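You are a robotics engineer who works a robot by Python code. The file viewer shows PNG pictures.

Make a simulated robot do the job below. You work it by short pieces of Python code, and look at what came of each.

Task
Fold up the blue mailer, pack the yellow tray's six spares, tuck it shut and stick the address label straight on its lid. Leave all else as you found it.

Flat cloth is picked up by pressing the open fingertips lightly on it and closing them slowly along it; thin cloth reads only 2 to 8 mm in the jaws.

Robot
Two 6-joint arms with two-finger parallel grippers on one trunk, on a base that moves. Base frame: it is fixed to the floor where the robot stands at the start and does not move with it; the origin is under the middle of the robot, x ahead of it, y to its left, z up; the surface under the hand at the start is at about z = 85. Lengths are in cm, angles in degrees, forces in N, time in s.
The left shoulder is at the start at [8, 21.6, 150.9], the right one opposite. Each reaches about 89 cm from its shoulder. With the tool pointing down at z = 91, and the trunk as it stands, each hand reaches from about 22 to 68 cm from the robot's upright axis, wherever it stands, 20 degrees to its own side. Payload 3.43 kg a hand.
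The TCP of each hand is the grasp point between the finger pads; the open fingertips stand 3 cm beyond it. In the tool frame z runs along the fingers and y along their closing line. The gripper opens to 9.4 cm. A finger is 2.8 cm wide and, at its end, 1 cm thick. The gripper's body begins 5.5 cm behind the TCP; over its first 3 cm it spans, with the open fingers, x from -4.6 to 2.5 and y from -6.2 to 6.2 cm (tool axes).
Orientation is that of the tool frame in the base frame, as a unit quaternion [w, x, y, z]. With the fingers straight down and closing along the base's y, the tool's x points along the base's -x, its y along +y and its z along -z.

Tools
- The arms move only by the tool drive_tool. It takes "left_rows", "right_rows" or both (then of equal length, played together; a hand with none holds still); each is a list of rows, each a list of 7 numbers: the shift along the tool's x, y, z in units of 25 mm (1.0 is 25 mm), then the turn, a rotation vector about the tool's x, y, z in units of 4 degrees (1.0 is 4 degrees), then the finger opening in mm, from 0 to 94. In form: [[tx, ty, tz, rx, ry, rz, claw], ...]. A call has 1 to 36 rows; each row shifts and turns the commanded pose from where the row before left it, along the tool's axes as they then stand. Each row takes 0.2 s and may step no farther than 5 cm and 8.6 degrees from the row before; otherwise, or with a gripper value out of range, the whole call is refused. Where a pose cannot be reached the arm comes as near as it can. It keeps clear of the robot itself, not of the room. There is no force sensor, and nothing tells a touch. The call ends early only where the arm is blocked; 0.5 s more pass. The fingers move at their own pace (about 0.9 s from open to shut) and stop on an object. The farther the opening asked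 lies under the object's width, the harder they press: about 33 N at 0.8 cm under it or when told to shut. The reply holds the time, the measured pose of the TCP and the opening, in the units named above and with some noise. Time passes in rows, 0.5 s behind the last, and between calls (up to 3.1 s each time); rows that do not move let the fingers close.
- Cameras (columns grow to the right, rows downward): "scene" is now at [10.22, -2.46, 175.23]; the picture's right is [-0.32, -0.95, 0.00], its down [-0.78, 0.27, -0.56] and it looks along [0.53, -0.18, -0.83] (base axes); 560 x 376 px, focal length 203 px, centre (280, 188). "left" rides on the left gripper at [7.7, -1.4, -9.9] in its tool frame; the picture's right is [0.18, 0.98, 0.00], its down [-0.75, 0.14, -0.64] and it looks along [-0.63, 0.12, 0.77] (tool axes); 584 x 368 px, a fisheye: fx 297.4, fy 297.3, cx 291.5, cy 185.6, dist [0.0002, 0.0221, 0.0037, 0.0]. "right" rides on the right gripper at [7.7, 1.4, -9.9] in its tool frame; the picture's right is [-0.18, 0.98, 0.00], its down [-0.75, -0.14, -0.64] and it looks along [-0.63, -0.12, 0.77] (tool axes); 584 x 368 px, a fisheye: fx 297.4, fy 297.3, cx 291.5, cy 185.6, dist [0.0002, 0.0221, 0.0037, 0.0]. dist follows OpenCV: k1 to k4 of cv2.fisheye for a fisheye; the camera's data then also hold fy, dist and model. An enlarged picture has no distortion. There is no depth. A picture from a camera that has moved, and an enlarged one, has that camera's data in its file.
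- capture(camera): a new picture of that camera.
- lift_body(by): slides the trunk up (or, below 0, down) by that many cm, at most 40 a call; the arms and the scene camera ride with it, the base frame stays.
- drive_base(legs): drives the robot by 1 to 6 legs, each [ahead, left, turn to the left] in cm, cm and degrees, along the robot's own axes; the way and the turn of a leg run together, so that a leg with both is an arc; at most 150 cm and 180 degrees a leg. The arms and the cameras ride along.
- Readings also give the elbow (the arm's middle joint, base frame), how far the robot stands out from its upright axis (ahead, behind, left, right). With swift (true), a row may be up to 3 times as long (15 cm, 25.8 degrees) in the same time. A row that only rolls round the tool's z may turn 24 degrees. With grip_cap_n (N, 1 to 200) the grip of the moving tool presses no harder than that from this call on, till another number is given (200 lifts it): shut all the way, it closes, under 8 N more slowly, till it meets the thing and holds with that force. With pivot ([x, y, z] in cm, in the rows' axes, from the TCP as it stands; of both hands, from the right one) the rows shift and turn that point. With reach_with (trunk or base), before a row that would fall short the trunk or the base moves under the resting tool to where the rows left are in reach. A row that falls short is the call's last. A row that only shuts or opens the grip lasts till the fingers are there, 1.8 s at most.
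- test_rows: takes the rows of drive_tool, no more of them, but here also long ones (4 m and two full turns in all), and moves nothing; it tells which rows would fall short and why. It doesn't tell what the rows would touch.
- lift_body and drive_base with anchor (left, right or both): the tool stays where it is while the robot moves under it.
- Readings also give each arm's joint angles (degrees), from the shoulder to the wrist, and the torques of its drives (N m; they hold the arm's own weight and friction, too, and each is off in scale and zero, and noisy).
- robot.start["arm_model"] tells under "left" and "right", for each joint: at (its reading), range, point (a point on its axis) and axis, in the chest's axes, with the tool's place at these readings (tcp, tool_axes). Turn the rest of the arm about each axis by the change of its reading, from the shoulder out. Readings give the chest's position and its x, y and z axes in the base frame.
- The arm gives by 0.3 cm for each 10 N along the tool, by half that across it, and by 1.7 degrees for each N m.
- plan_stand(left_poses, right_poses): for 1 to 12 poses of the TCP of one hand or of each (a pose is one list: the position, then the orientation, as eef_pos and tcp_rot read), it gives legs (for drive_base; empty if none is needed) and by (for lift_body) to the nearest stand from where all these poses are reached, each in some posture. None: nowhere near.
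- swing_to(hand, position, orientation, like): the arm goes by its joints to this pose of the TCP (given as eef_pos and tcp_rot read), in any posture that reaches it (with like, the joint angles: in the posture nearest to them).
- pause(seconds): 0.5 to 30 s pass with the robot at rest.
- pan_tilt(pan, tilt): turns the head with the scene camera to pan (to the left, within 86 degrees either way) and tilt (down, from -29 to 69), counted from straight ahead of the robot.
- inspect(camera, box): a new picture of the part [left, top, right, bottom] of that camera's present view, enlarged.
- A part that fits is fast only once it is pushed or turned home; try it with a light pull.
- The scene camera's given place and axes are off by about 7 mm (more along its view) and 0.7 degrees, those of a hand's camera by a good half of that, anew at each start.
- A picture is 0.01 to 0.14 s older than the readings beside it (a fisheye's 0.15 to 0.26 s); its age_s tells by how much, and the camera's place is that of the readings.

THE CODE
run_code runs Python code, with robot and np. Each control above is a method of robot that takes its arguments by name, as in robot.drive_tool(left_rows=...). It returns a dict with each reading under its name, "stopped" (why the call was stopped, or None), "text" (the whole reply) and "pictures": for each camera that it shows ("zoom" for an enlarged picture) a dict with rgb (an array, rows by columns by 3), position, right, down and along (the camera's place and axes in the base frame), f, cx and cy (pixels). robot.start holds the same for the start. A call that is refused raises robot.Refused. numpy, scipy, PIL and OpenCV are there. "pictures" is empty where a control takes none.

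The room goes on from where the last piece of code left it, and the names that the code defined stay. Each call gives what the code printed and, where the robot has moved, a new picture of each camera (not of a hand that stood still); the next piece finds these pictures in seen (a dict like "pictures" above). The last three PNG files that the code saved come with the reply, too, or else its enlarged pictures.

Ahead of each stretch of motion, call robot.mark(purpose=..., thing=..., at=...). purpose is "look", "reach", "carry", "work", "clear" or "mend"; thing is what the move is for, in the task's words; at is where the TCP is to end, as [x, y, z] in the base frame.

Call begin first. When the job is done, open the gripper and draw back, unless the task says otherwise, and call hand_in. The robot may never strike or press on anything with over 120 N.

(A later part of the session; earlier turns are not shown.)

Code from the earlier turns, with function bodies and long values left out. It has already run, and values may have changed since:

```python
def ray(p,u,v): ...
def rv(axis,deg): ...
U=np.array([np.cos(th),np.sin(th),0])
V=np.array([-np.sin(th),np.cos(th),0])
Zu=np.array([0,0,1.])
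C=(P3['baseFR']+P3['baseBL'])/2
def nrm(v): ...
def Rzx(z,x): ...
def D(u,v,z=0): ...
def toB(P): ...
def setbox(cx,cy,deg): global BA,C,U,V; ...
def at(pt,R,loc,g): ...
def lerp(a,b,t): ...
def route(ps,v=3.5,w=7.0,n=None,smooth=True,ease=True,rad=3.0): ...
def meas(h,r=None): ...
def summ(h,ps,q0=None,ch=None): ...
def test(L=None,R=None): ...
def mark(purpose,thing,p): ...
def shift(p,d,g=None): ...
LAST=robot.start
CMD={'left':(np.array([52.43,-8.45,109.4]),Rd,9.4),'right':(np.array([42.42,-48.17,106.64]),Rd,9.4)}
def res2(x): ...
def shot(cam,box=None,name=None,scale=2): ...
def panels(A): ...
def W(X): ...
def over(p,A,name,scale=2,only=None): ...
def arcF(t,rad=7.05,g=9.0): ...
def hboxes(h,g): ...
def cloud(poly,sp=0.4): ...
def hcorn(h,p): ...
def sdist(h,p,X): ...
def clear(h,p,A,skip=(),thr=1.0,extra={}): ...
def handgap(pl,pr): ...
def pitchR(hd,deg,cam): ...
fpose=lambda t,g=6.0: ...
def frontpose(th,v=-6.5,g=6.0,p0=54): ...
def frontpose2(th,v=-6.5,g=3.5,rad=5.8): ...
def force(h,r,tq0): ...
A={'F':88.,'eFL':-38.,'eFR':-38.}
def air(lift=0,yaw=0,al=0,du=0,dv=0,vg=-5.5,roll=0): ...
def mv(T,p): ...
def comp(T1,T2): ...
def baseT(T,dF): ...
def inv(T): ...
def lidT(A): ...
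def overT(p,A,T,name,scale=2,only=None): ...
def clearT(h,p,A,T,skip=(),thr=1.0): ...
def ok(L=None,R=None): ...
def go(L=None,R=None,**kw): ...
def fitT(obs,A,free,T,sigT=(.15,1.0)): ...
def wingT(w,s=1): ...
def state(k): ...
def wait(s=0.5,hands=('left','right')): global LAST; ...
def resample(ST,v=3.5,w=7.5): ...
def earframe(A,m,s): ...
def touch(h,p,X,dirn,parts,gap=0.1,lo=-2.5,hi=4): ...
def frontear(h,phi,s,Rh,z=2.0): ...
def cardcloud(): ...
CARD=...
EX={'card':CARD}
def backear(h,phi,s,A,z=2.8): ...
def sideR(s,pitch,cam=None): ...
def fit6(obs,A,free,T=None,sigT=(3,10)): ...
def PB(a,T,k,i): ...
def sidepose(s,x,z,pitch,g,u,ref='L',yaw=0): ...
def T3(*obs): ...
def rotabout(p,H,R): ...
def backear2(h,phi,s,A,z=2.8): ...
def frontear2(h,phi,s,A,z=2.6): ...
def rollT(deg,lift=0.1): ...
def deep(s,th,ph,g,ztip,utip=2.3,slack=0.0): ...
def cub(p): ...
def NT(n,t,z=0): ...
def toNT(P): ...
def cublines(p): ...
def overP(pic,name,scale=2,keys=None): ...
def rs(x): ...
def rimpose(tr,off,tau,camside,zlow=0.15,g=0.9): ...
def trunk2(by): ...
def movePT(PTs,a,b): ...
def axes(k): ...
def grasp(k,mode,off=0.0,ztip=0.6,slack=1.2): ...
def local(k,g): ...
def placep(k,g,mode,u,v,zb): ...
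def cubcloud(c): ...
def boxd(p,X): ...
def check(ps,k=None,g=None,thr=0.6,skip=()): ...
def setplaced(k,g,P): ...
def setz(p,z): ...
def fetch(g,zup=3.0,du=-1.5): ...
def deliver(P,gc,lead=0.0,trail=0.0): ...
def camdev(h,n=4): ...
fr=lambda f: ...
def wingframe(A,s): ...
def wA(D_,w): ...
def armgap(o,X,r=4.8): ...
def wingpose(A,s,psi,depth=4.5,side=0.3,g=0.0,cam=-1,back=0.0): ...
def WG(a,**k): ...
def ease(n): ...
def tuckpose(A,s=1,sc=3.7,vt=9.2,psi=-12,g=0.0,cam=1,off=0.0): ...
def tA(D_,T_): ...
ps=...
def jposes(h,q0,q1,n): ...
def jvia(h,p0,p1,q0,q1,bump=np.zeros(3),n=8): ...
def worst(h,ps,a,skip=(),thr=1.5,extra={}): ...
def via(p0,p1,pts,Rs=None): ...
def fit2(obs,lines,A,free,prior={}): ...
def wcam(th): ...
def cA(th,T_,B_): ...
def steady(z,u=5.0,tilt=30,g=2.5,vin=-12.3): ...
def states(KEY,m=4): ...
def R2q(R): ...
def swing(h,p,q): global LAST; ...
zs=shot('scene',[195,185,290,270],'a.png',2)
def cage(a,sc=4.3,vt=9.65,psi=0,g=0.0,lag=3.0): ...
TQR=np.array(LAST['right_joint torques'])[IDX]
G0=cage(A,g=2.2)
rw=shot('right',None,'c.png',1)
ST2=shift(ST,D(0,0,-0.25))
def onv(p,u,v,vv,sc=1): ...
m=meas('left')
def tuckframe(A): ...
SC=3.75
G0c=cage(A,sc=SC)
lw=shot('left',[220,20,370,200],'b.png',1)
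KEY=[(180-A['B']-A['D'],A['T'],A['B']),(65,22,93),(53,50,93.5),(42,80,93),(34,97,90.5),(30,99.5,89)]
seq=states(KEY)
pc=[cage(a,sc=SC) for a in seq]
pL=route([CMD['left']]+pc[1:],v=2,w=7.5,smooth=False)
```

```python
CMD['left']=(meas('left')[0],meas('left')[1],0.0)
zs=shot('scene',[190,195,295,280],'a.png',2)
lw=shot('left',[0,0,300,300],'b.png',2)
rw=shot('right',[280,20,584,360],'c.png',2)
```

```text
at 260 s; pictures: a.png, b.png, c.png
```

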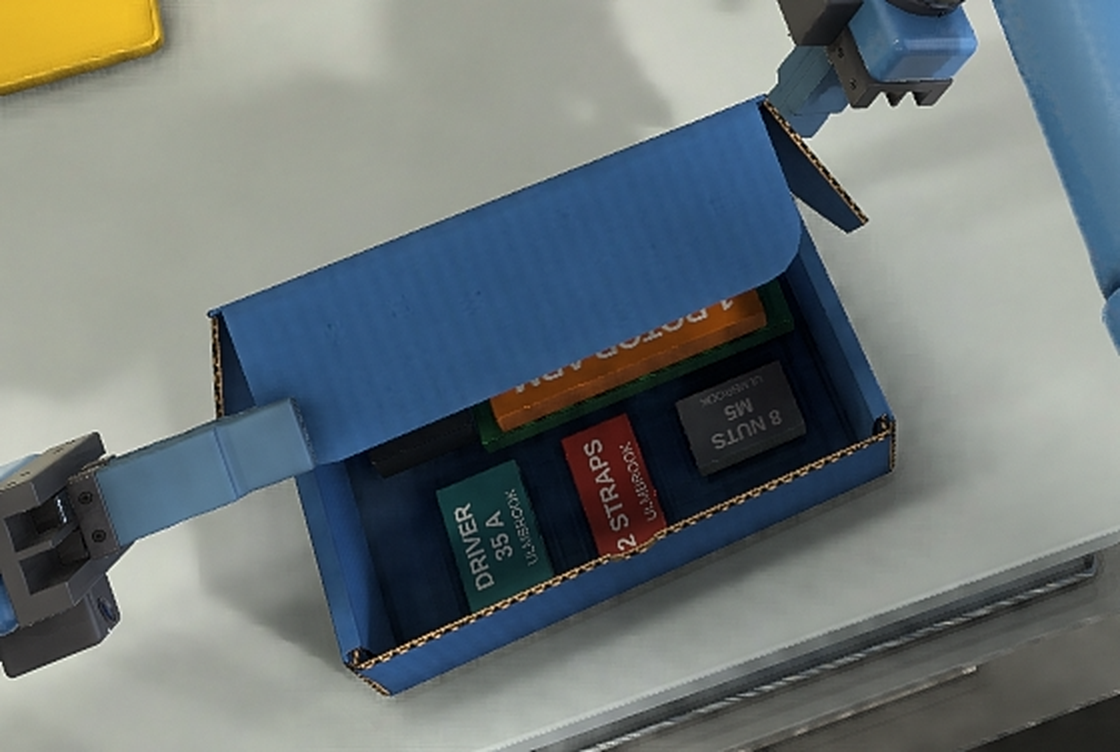

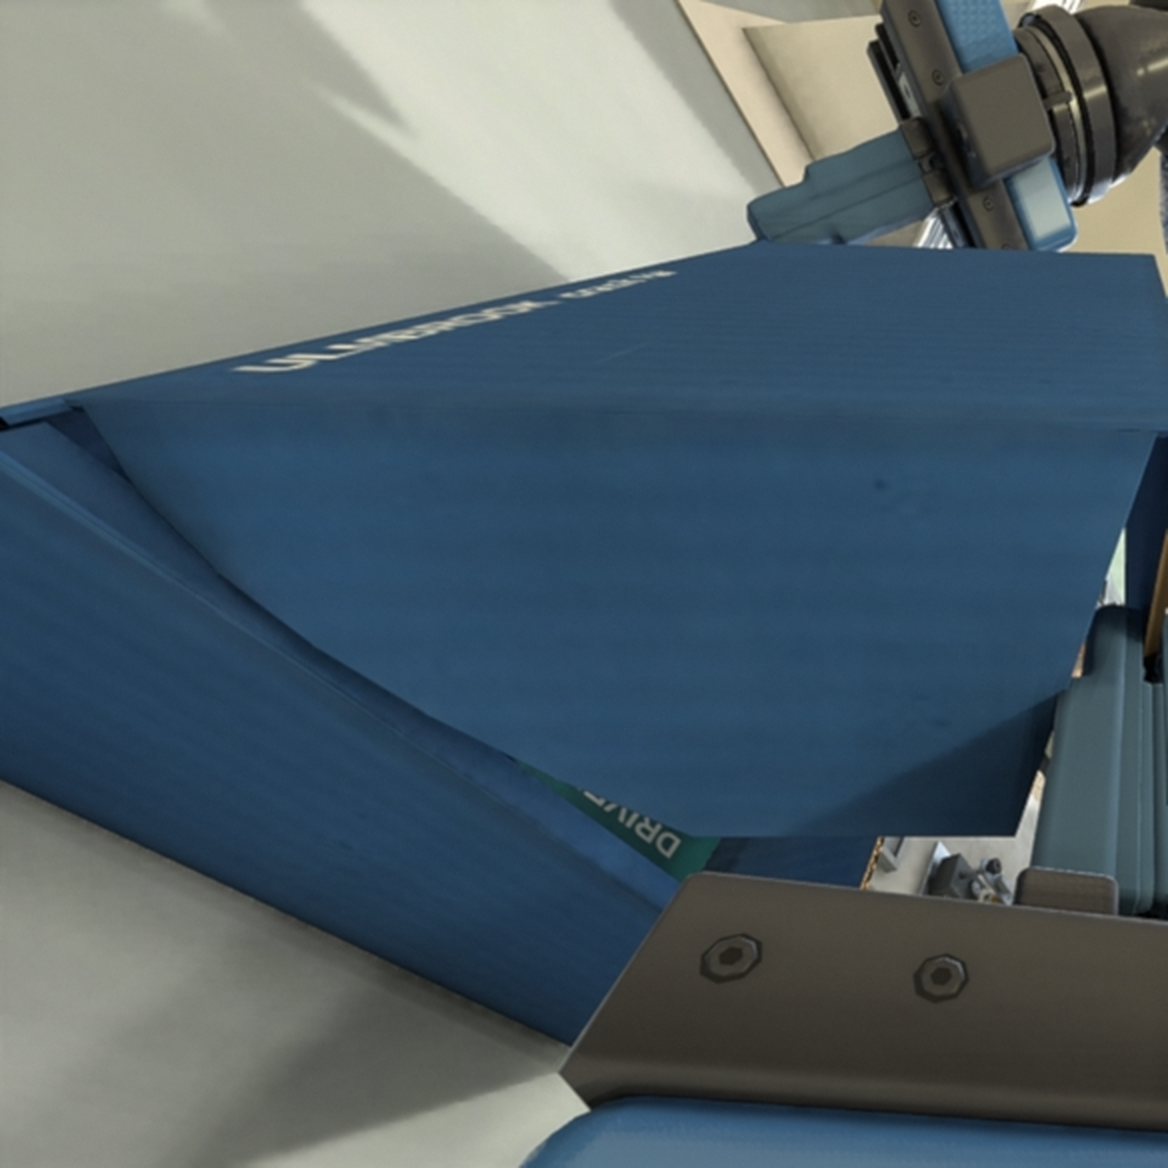

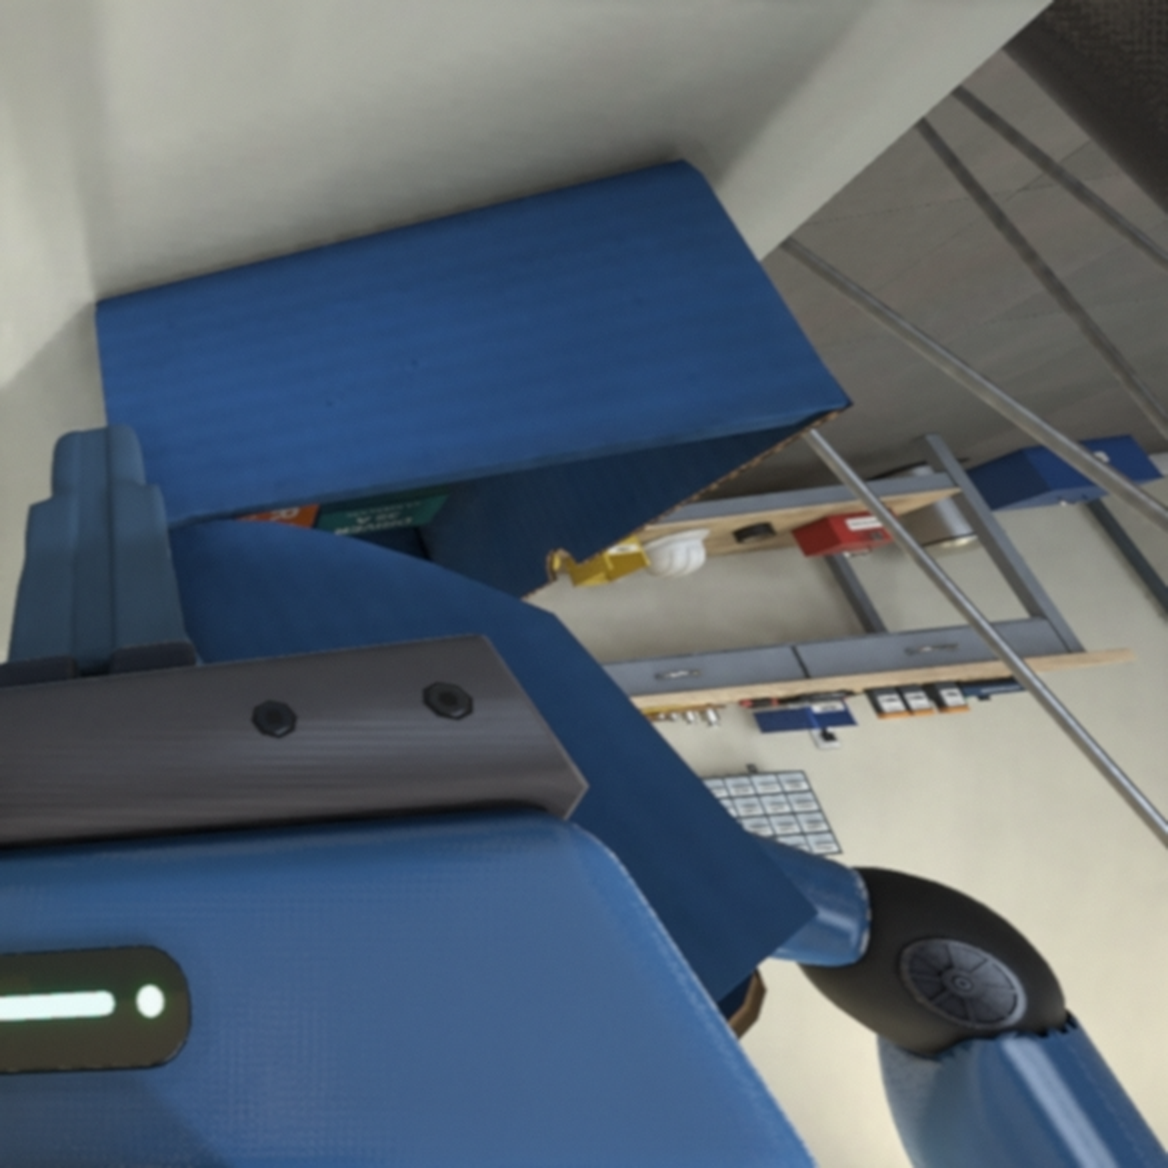

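```python
A.update(D=25,T=80,wL=70,wR=68,B=93)
obs=[(lw,2,[('wL',5,1014,835),('wL',4,684,836),('wL',6,1158,434),('D',1,1153,256),('D',3,70,405),('wL',0,85,408)]),
(rw,2,[('oR',3,97,303),('oR',0,686,162),('oR',1,840,400),('wR',4,552,613),('wR',5,816,912),('F',1,849,405)]),
(zs,2,[('F',5,355,667),('F',1,888,431),('F',6,390,693),('D',2,210,316),('D',1,764,97),('wR',5,866,221),('wR',4,848,232)])]
s=fit2(obs,[],A,['D','wL','wR','B','F']); print(180-A['B']-A['D'],s.x[9:].round(2))
m=CMD['left']; es=-m[1][:,0]; print('tuck elevation',np.degrees(np.arctan2(es[2],-es@U)))
A['T']=180-A['B']-A['D']-np.degrees(np.arctan2(es[2],-es@U))-3; o,es,en=tuckframe(A)
print(A['T'],((m[0]+3*m[1][:,2]-o)@np.array([es,V,en]).T).round(2), m[1][:,2]@U, toB(CMD['right'][0]+CMD['right'][1]@np.array([-1.4,0,3])))
over(lw,A,'b2.png',1,only=['wL','D','T','oL','sL']); over(zs,A,'a2.png',1,only=['T','F','D','sL','sR','wR'])
```

```text
pose [51.33 -8.25 -5.26] moved [-2.43  0.46  3.76  0.19] +- [0.13 0.11 0.23] {'D': (18.2, 0.8), 'wL': (69.2, 0.7), 'wR': (67.1, 1.0), 'B': (93.2, 0.7), 'F': (86.5, 0.5)} maxres 3.5
68.60408213786187 [ 0.04 -0.03  0.   -0.01  0.17 -0.01 -0.   -0.13  0.08  0.05 -0.02 -0.11  0.22 -0.22 -0.47  0.06  0.06 -0.11]
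tuck elevation -30.466298494997403
96.07038063285927 [5.39 9.89 0.29] -0.03894203005444213 [  8.39 -13.     7.9 ]
at 260 s; pictures: b2.png, a2.png
```

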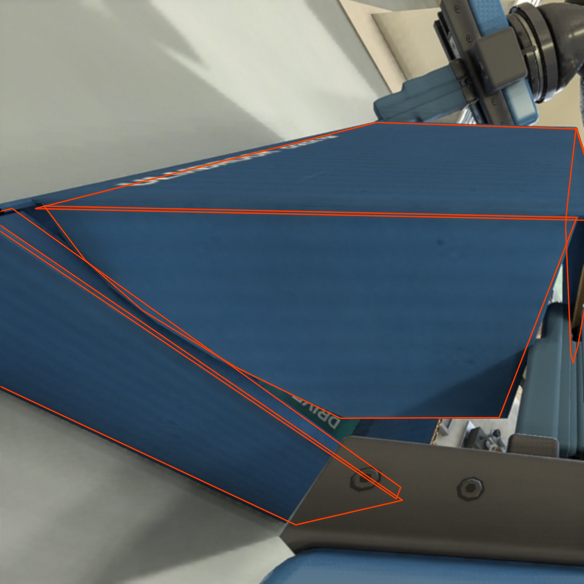

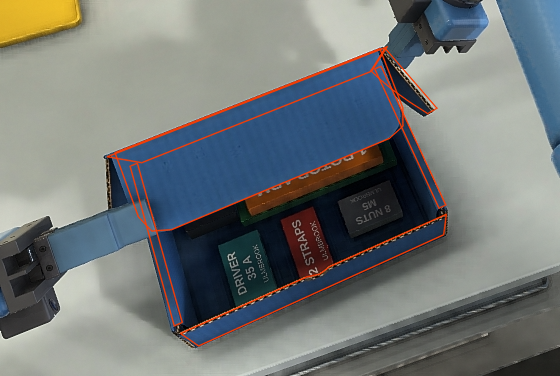

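```python
def tuckT(a0,a1):
    o0,s0,n0=tuckframe(a0); o1,s1,n1=tuckframe(a1); R=np.array([s1,V,n1]).T@np.array([s0,V,n0]); return R,o1-R@o0
def st(th,T_,B_,w=None):
    a=dict(A); a.update(B=B_,D=180-B_-th,T=T_)
    if w is not None: a.update(wL=w,wR=w)
    return a
A['T']=98.0; Ab=dict(A); th0=180-A['B']-A['D']
seq=[st(th0+(86-th0)*f,98-(98-58)*min(1,f*1.15),93.2-2*f) for f in ease(9)]
pL=[mv(tuckT(Ab,a),CMD['left']) for a in seq]
summ('left',pL)
r0=(meas('right')[0],CMD['right'][1],0.0); print(toB(r0[0])-toB(CMD['right'][0]))
CMD['right']=(r0[0]*0.5+CMD['right'][0]*0.5+0*Zu,r0[1],0.0)
rup=shift(CMD['right'],D(0,-4.5,3.5))
pR=route([CMD['right'],shift(CMD['right'],D(0,-0.6,1.2)),rup],n=4); print(worst('right',pR,A,thr=1.5,extra=EX))
mark('mend','lid of the mailer',pL[-1][0])
go(pL,pR); A.update(seq[-1])
zs=shot('scene',[190,180,295,280],'a.png',2)
lw=shot('left',None,'b.png',1); over(lw,A,'b2.png',2,only=['wL','D','T','oL','sL'])
rw=shot('right',None,'c.png',1); over(rw,A,'c2.png',2,only=['wR','oR','F','T','D'])
```

```text
left 9 rows err 0.01 margin 5@0 dq 10 elbowz 113 wristz 105 minJ6 107 q@ [ 24.  -3.  85. -92. 110. -36.] qend [ 22.   1.  89. -87. 107.  28.]
[-0.15 -0.    0.1 ]
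{'B/f+': (1.24, 0), 'oR/f+': (1.05, 0), 'sR/f+': (1.07, 0), 'iR/f+': (1.45, 0)}
left B [ 2.11 12.93 26.03] dev [-0.09  0.05 -0.21] rot 0.3 open 0.23 tq [-2.    9.18  8.1   1.84 -0.03  0.09]
right B [  8.04 -20.27  13.06] dev [-0.1  -0.06 -0.29] rot 0.4 open 0.0 tq [ 0.03 12.86  7.84  0.57  0.04  0.01]
at 263 s; pictures: scene, right, left, a.png, b2.png, c2.png
```

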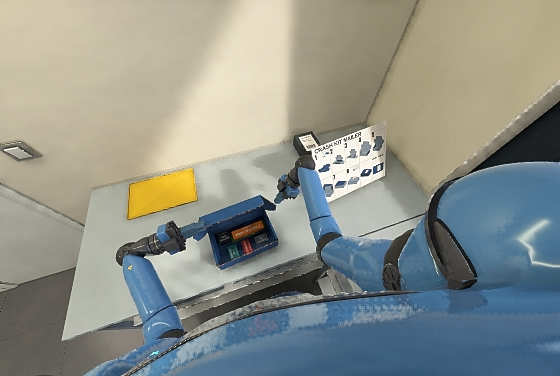

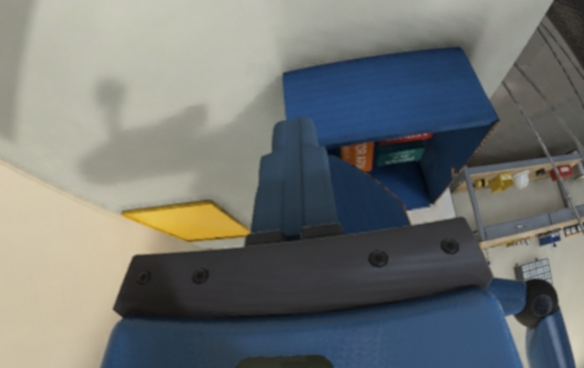

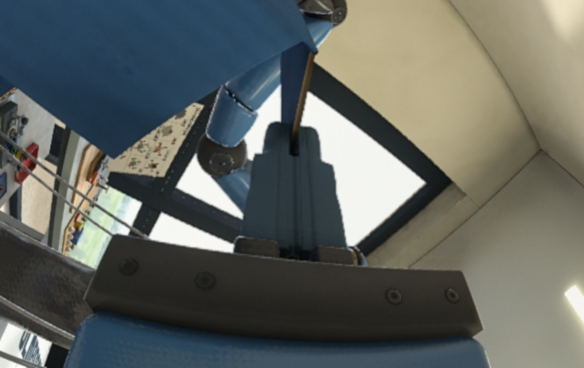

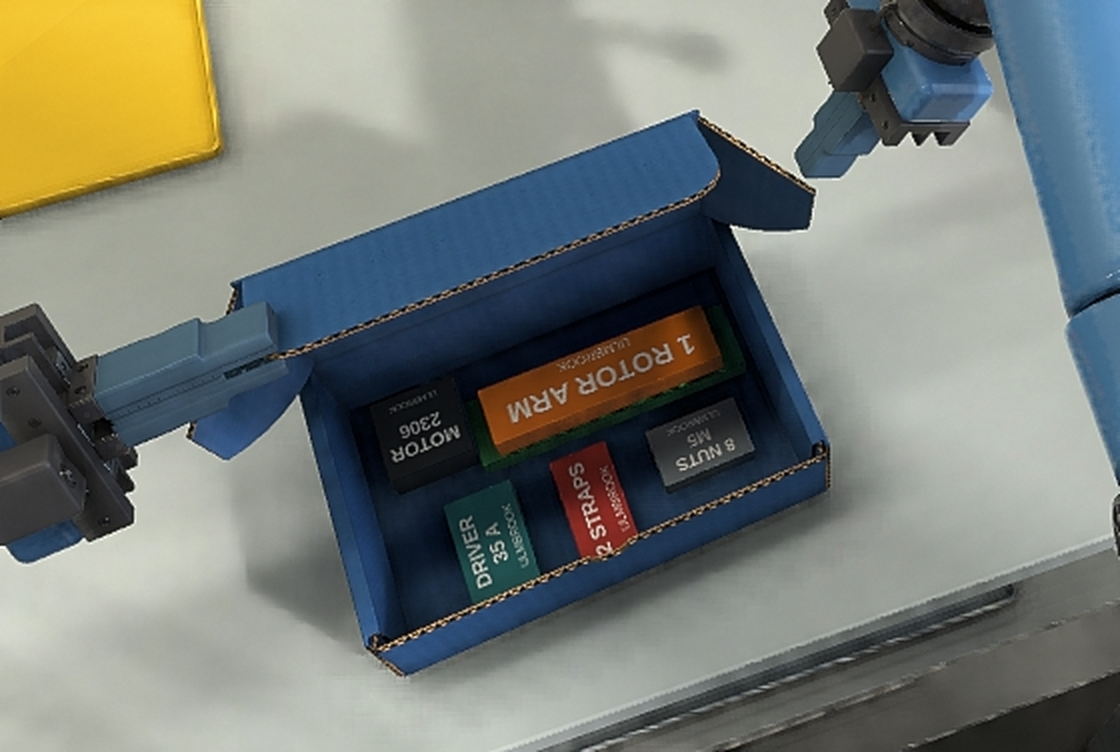

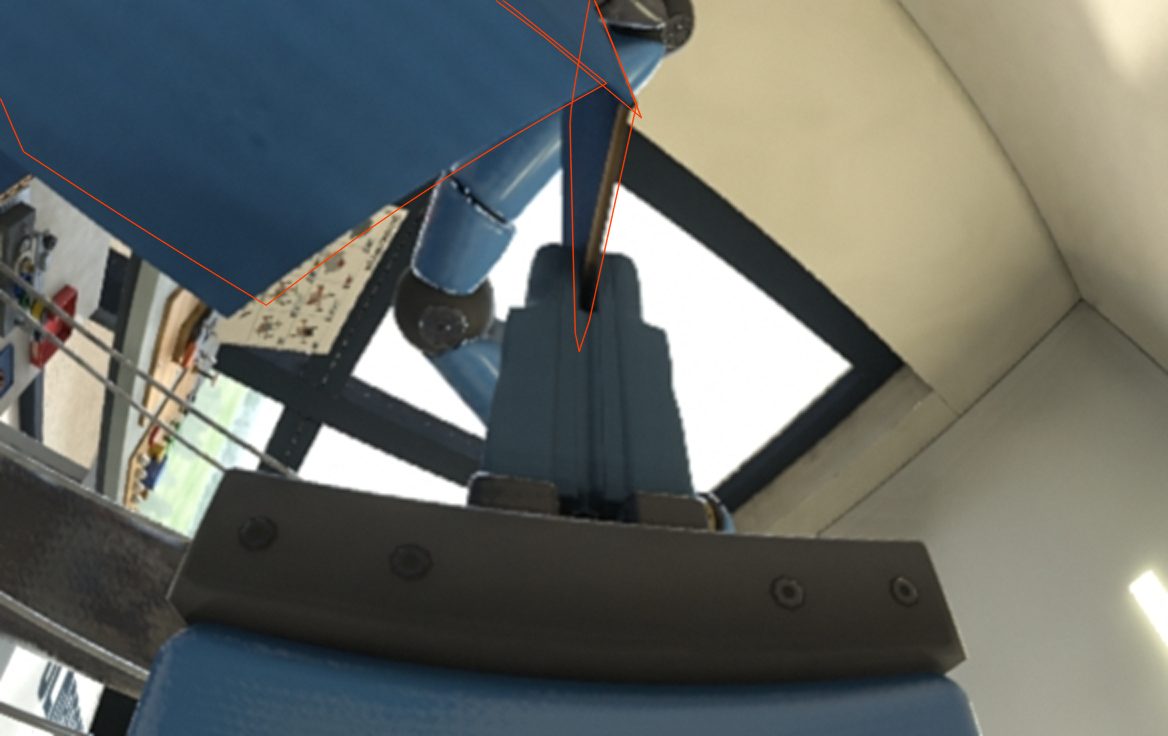

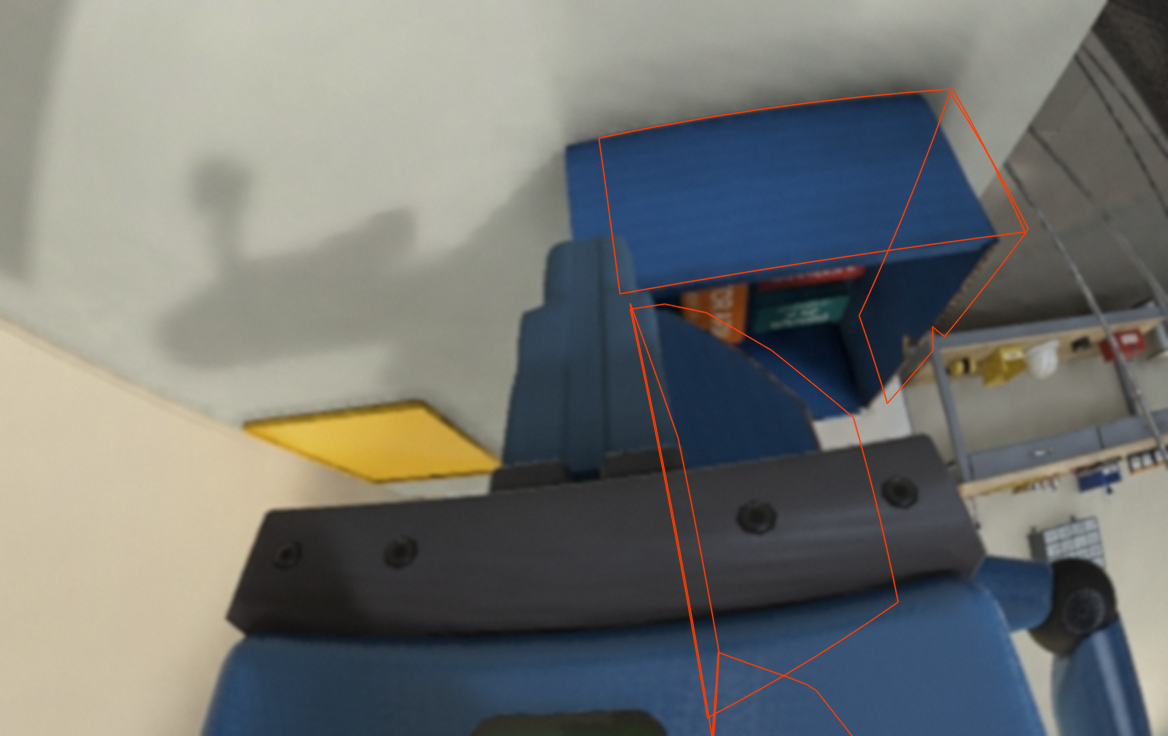

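```python
A.update(wL=52,wR=50)
obs=[(lw,2,[('wL',5,232,315),('wL',6,600,84),('D',2,634,108)]),
(rw,2,[('oR',3,566,148),('oR',0,922,95),('oR',1,992,236),('wR',4,806,400),('F',1,997,238)]),
(zs,2,[('F',5,375,651),('F',1,826,455),('F',6,402,675),('D',2,232,284),('D',1,697,112),('wR',5,813,193),('wR',4,808,228),('wL',5,191,438),('wL',4,227,459)])]
s=fit2(obs,[],A,['D','wL','wR','B','F']); print(180-A['B']-A['D'],s.x[9:].round(2),toNT(C))
over(zs,A,'a2.png',1,only=['T','F','D','sL','sR','wR','wL'])
```

```text
pose [52.89 -8.38 -5.39] moved [ 1.56 -0.14 -0.13  0.08] +- [0.15 0.15 0.38] {'D': (2.0, 1.9), 'wL': (50.8, 1.3), 'wR': (48.5, 1.6), 'B': (95.7, 1.4), 'F': (86.5, 1.0)} maxres 3.5
82.28889538194134 [ 0.    0.02 -0.1  -0.04 -0.02  0.1   0.01  0.   -0.09  0.06  0.02 -0.02  0.16 -0.23 -0.51  0.06  0.16 -0.25] [53.52  1.68  0.  ]
at 263 s; pictures: a2.png
```

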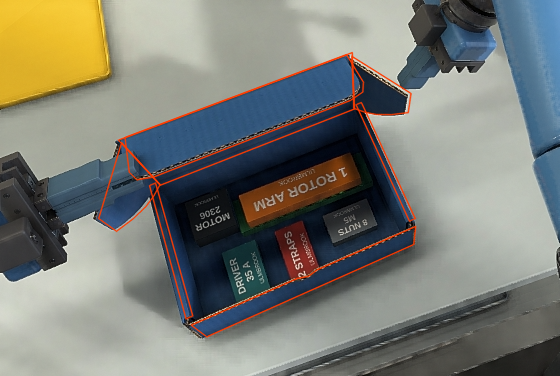

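```python
A['B']=95.0; A['D']=180-95-82.3; A['T']=55
def wR(a,**k): return shift(wingpose(a,-1,45,side=0.1,**k),0.05*Zu)
def wingpush(a,elev,yaw=8,gap=0.0,aa=10.6,dd=5.9):
    o,ea,ed,en=wingframe(a,1); es=-U*np.cos(np.radians(elev))+Zu*np.sin(np.radians(elev))
    R=rv(Zu,yaw)@Rzx(-V,-es); p=at(o+aa*ea+dd*ed-en*0.1,R,(-1.4,0,3),0.0)
    X=hcorn('left',p); X=np.r_[X['f+'],X['f-']]; pen=((X-o)@en).max()+0.1
    return shift(p,V*(pen+gap)/(-(V@en)))
Aw=st(82.3,55,95,54)
PRE=wR(Aw,depth=-1.3,g=3.0,back=0.5); r0=CMD['right']
mid=lerp(r0,PRE,0.5); mid=(mid[0]+D(0,-2.5,1.5),mid[1],2.0)
pR=route([r0,mid,PRE],v=3.5,w=7); o=summ('right',pR); print(worst('right',pR,A,extra=EX,thr=2.5),armgap(o,CARD))
seqA=[st(82.3+3*min(1,3*f),52,95,54+39*f) for f in ease(8)]; seqB=[st(85.3-33.3*f,52,95,93) for f in ease(9)]
RA=[wR(a) for a in seqA+seqB]; LA=[wingpush(dict(a,wL=a['wL']-1.5),28-28*i/16) for i,a in enumerate(seqA+seqB)]
wd=wR(seqB[-1],depth=-0.6,g=3)
o=summ('right',pR+[wR(Aw)]+RA+[wd]); print(toNT(o[-1]['wrist']))
L0=wingpush(dict(Aw,wL=50),28,gap=1.0)
summ('left',[lerp(CMD['left'],L0,.5),L0]+LA)
w={}
for a,pl,pr in zip(seqA+seqB,LA,RA):
    for h,pp in (('left',pl),('right',pr)):
        for k,v in worst(h,[pp],a,skip=('wR',) if h=='right' else (),thr=2).items(): w[h[0]+k]=min(w.get(h[0]+k,9),v[0])
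print(w, min(handgap(a,b) for a,b in zip(LA,RA)))
test(None,pR+[wR(Aw)]+RA+[wd])
```

```text
right 10 rows err 0.00 margin 14@0 dq 6 elbowz 113 wristz 117 minJ6 72 q@ [   9.   14.   84.   31. -101.  -93.] qend [ 11. -18. 126.  38. -72. -54.]
{'wR/f+': (0.06, 6), 'wR/f-': (1.96, 9)} 7.50971834807592
right 29 rows err 0.01 margin 14@0 dq 16 elbowz 113 wristz 101 minJ6 32 q@ [   9.   14.   84.   31. -101.  -93.] qend [ -52.  -31.   99. -100.  -49.  114.]
[ 25.29 -11.55  16.66]
left 19 rows err 0.01 margin 6@1 dq 13 elbowz 114 wristz 98 minJ6 102 q@ [ 33.   8.  66. -96. 109.  11.] qend [ 28.  -0.  67. -96. 103. -24.]
{'lwL/f-': 0.35, 'rT/dark': 1.58, 'lwL/f+': 0.33} 18.620108080950565
every row is in reach
at 263 s; pictures: scene
```

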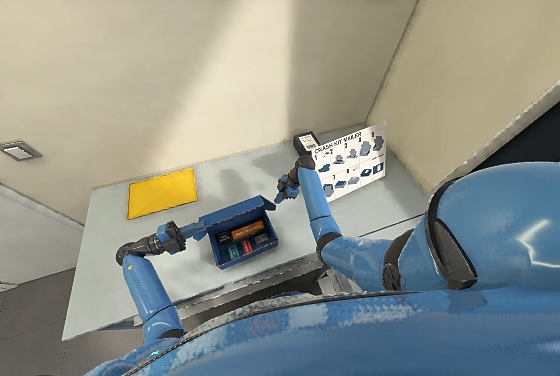

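```python
mid=lerp(r0,PRE,0.5); mid=(mid[0]+D(0.5,-4.0,2.0),mid[1],2.0); mid2=shift(PRE,-PRE[1][:,2]*1.5)
pR=route([r0,mid,mid2,PRE],v=3.5,w=7,rad=2); o=summ('right',pR); w=worst('right',pR,A,extra=EX,thr=3); print(w,armgap(o,CARD))
if min(v[0] for v in w.values())>1.0:
    mark('reach','right lid wing of the mailer',PRE[0])
    go(None,pR)
    rw=shot('right',[200,0,440,240],'c.png',1); over(rw,A,'c2.png',2,only=['wR','oR','F','T','D','B'])
```

```text
right 10 rows err 0.00 margin 14@0 dq 6 elbowz 113 wristz 117 minJ6 72 q@ [   9.   14.   84.   31. -101.  -93.] qend [ 11. -18. 126.  38. -72. -54.]
{'wR/f+': (1.2, 6), 'wR/f-': (1.96, 9)} 7.4236289897689405
right B [ -2.05 -17.82  22.27] dev [-0.02  0.09 -0.14] rot 0.7 open 3.0 tq [0.13 3.06 8.36 0.66 0.73 0.03]
at 266 s; pictures: scene, right, c.png, c2.png
```

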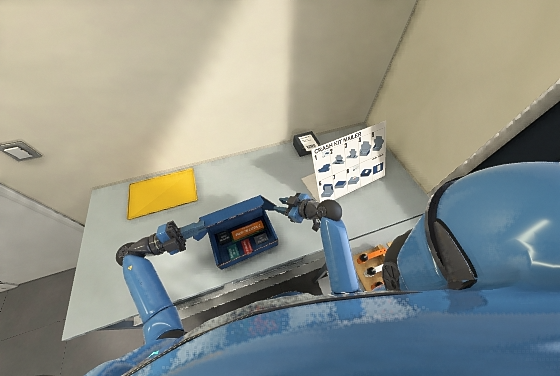

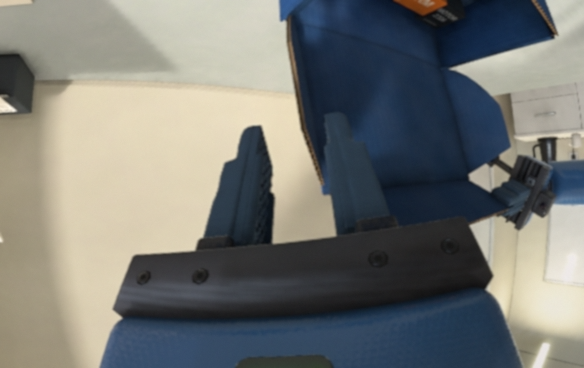

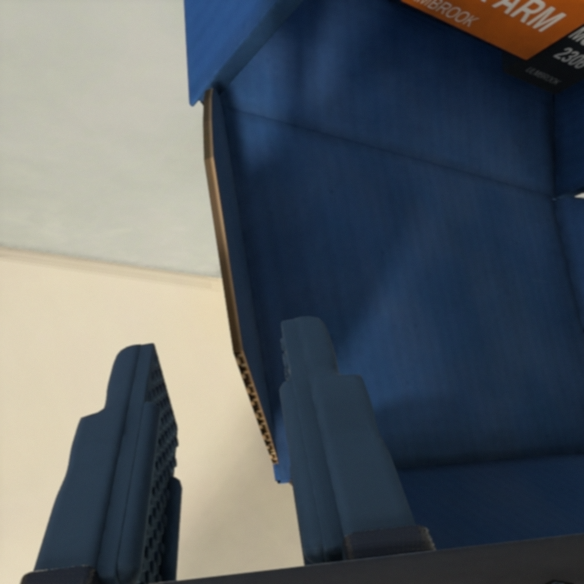

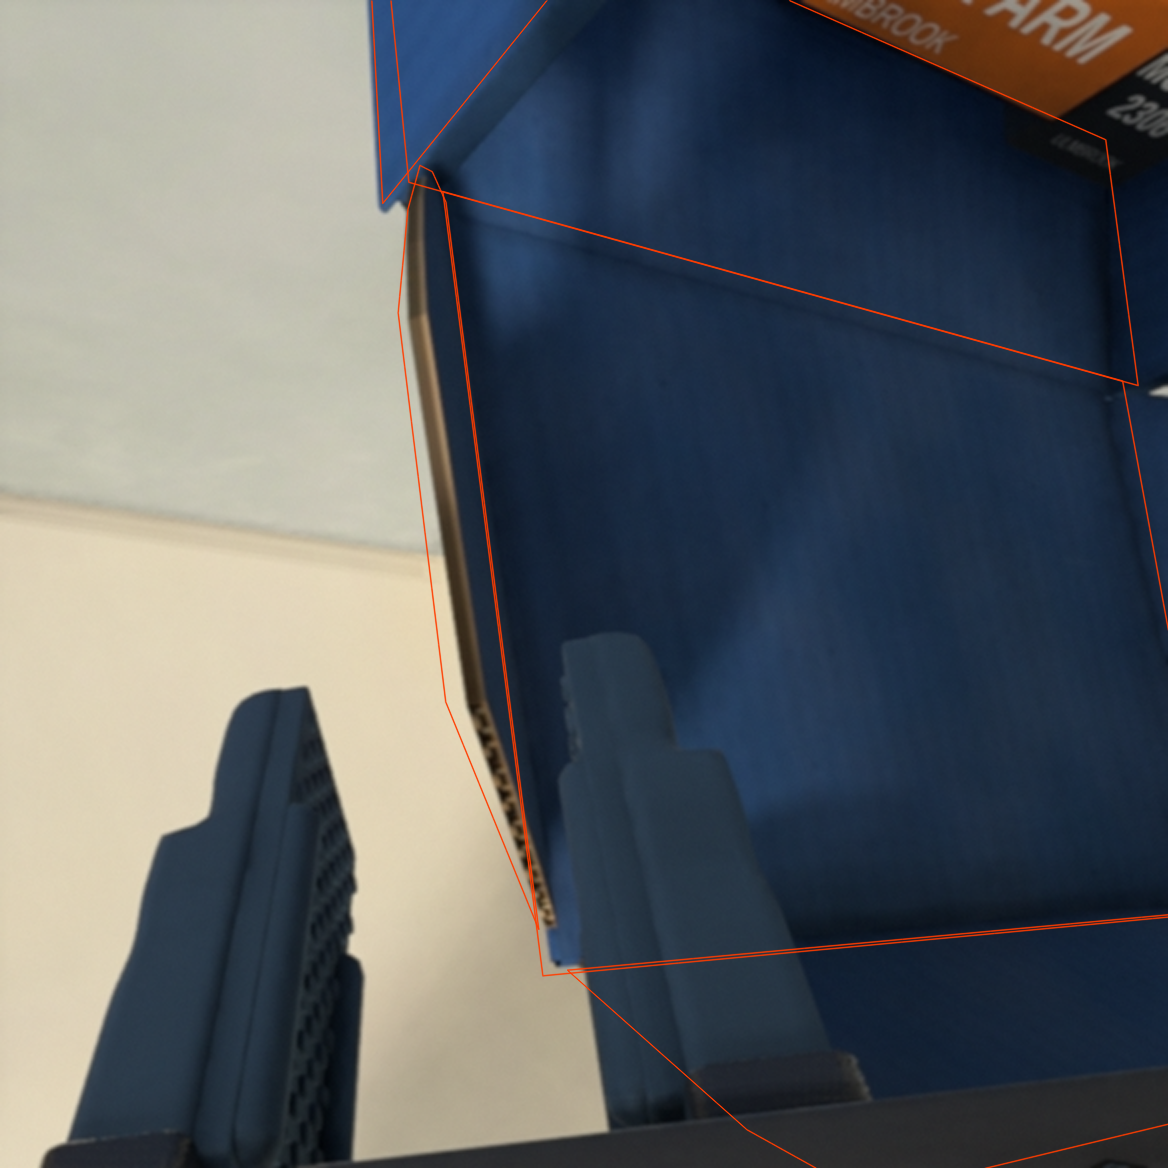

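```python
import inspect
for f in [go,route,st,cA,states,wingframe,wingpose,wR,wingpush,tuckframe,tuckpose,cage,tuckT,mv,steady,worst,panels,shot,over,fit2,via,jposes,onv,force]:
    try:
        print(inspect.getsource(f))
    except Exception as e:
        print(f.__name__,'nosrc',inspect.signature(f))
```

```text
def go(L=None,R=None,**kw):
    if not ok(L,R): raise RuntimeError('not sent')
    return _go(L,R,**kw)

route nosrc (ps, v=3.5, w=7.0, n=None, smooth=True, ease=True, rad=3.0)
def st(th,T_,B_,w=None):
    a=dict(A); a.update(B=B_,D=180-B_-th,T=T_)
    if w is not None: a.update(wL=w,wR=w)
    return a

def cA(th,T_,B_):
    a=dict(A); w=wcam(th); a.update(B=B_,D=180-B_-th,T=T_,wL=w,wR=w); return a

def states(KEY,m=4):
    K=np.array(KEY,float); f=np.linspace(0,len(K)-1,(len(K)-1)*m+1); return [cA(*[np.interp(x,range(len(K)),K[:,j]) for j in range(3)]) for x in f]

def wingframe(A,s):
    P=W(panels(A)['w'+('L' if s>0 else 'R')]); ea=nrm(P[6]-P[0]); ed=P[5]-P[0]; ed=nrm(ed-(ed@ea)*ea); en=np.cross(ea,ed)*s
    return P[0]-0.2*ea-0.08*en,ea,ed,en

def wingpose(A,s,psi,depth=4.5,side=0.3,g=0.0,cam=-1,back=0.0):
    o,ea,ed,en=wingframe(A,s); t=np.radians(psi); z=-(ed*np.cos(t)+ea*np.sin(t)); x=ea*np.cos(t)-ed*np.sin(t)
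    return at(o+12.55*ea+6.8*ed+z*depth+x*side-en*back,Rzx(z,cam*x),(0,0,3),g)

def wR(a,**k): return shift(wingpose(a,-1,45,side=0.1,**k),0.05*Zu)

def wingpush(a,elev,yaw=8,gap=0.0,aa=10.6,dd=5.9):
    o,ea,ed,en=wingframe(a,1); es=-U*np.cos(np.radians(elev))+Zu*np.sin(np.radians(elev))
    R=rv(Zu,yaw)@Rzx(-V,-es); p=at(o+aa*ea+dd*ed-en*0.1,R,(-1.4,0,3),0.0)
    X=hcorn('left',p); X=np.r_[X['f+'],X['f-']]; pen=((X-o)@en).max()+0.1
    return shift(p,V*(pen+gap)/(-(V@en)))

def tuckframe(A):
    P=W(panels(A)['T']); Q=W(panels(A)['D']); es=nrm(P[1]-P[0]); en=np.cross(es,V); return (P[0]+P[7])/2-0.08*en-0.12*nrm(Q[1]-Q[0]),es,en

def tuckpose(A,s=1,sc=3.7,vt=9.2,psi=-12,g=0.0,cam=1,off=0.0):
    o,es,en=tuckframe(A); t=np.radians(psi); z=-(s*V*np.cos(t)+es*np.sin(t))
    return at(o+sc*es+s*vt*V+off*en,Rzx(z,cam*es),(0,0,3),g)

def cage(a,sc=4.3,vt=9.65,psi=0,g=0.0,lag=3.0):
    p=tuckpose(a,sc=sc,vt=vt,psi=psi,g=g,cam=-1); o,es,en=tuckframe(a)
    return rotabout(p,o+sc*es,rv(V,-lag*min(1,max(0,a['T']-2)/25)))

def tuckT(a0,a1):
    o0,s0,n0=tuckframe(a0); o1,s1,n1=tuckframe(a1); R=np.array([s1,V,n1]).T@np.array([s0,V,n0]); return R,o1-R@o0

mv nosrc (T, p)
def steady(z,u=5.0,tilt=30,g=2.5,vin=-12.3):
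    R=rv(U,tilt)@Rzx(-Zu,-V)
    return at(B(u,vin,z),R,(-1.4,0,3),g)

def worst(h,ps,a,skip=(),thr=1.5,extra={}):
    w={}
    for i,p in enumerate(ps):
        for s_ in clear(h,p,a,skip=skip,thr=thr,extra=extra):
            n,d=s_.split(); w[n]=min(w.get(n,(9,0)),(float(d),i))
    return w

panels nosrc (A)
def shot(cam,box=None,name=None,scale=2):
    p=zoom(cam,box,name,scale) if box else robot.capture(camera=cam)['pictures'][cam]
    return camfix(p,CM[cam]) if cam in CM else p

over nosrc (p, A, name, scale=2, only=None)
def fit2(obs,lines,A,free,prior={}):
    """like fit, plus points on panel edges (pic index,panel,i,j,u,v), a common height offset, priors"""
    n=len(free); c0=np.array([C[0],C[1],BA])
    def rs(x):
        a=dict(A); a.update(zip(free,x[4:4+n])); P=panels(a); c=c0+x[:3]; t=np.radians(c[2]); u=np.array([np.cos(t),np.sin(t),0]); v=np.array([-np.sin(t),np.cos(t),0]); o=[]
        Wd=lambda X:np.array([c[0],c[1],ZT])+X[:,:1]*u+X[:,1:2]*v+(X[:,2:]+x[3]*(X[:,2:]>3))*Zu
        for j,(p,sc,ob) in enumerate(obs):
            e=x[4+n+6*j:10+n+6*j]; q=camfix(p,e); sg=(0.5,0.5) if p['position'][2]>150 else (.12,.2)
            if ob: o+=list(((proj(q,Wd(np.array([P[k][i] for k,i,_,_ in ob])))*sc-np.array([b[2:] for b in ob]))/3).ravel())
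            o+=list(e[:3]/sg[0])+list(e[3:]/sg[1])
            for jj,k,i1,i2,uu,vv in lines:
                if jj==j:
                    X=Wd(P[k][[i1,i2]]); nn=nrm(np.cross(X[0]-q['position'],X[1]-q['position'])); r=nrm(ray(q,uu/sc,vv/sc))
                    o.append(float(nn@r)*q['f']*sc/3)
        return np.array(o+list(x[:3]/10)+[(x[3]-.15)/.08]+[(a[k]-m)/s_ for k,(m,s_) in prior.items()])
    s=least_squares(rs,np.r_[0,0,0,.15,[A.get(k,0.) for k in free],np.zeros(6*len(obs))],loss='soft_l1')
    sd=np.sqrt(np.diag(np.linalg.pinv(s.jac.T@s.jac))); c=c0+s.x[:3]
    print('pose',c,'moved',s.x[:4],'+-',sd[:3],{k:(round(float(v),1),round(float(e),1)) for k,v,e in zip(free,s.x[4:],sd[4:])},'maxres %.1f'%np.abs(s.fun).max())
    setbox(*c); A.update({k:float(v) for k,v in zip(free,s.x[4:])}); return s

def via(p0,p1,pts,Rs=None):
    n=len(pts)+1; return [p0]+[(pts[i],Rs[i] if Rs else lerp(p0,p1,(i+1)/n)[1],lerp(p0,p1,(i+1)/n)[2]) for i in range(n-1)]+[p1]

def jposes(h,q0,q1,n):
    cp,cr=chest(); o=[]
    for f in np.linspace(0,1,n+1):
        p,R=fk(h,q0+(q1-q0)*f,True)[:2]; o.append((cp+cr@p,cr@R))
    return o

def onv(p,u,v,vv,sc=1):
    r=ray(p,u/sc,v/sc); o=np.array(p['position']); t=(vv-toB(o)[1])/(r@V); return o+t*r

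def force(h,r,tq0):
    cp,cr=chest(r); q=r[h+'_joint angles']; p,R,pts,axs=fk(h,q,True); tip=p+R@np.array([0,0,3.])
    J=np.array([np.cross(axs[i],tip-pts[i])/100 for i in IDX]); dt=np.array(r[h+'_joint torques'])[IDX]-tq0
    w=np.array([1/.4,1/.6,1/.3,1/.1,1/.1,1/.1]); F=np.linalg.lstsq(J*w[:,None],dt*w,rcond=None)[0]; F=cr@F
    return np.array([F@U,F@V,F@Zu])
at 266 s; pictures: none, as the robot has not moved
```

```python
print(A, C, BA)
print({h:(toB(CMD[h][0]).round(2),CMD[h][2]) for h in CMD})
ps=shot('scene',[190,180,295,280],'s0'); 
pr=shot('right'); pl=shot('left')
over(ps,A,'o_s.png',1)
over(pr,A,'o_r.png',2); over(pl,A,'o_l.png',2)
print(len(RA),len(LA),len(seqA),len(seqB))
for a in seqA+seqB: print({k:round(a[k],1) for k in ['B','D','T','wL','wR']}, round(180-a['B']-a['D'],1))
```

```text
{'F': 86.45536606591328, 'eFL': 90, 'eFR': 90, 'B': 95.0, 'D': 2.700000000000003, 'wL': 50.77746305384986, 'wR': 48.535340171506355, 'eBR': 90, 'oR': 90, 'iR': 90, 'sR': 90, 'T': 55, 'eBL': 90, 'oL': 90, 'sL': 90, 'iL': 90} [52.89 -8.38 85.05] -5.3892403034739536
{'left': (array([ 0.61, 12.88, 26.24]), 0.0), 'right': (array([ -2.03, -17.91,  22.41]), np.float64(3.0))}
Traceback (most recent call last):
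  File "code183", line 3, in <module>
    ps=shot('scene',[190,180,295,280],'s0');
  File "code21", line 12, in shot
    p=zoom(cam,box,name,scale) if box else robot.capture(camera=cam)['pictures'][cam]
      ~~~~^^^^^^^^^^^^^^^^^^^^
  File "code3", line 6, in zoom
    im.resize((int(a['rgb'].shape[1]*scale),int(a['rgb'].shape[0]*scale)),Image.LANCZOS).save(name)
    ~~~~~~~~~~~~~~~~~~~~~~~~~~~~~~~~~~~~~~~~~~~~~~~~~~~~~~~~~~~~~~~~~~~~~~~~~~~~~~~~~~~~~~~~~^^^^^^
ValueError: unknown file extension:
at 266 s; pictures: 521_zoom.png
```

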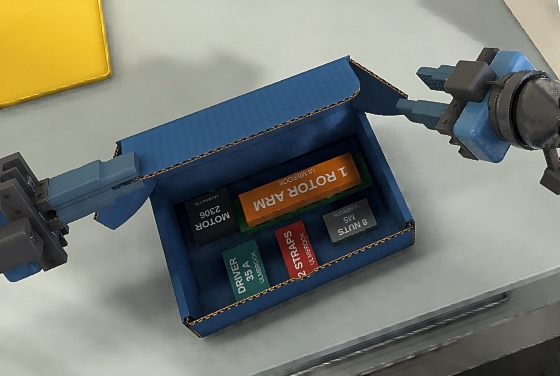

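```python
ps=shot('scene',[190,180,295,280],'s0.png'); 
pr=shot('right'); pl=shot('left')
over(ps,A,'o_s.png',2)
over(pr,A,'o_r.png',2); over(pl,A,'o_l.png',2)
print(len(RA),len(LA),len(seqA),len(seqB))
for a in seqA+seqB: print({k:round(a[k],1) for k in ['B','D','T','wL','wR']}, round(180-a['B']-a['D'],1))
```

```text
17 17 8 9
{'B': 95, 'D': np.float64(2.1), 'T': 52, 'wL': np.float64(56.4), 'wR': np.float64(56.4)} 82.9
{'B': 95, 'D': np.float64(1.0), 'T': 52, 'wL': np.float64(61.3), 'wR': np.float64(61.3)} 84.0
{'B': 95, 'D': -0.3, 'T': 52, 'wL': np.float64(67.4), 'wR': np.float64(67.4)} 85.3
{'B': 95, 'D': -0.3, 'T': 52, 'wL': np.float64(73.5), 'wR': np.float64(73.5)} 85.3
{'B': 95, 'D': -0.3, 'T': 52, 'wL': np.float64(79.6), 'wR': np.float64(79.6)} 85.3
{'B': 95, 'D': -0.3, 'T': 52, 'wL': np.float64(85.7), 'wR': np.float64(85.7)} 85.3
{'B': 95, 'D': -0.3, 'T': 52, 'wL': np.float64(90.6), 'wR': np.float64(90.6)} 85.3
{'B': 95, 'D': -0.3, 'T': 52, 'wL': np.float64(93.0), 'wR': np.float64(93.0)} 85.3
{'B': 95, 'D': np.float64(1.5), 'T': 52, 'wL': 93, 'wR': 93} 83.5
{'B': 95, 'D': np.float64(5.1), 'T': 52, 'wL': 93, 'wR': 93} 79.9
{'B': 95, 'D': np.float64(9.6), 'T': 52, 'wL': 93, 'wR': 93} 75.4
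{'B': 95, 'D': np.float64(14.1), 'T': 52, 'wL': 93, 'wR': 93} 70.9
{'B': 95, 'D': np.float64(18.6), 'T': 52, 'wL': 93, 'wR': 93} 66.4
{'B': 95, 'D': np.float64(23.1), 'T': 52, 'wL': 93, 'wR': 93} 61.9
{'B': 95, 'D': np.float64(27.6), 'T': 52, 'wL': 93, 'wR': 93} 57.4
{'B': 95, 'D': np.float64(31.2), 'T': 52, 'wL': 93, 'wR': 93} 53.8
{'B': 95, 'D': np.float64(33.0), 'T': 52, 'wL': 93, 'wR': 93} 52.0
at 266 s; pictures: o_s.png, o_r.png, o_l.png
```

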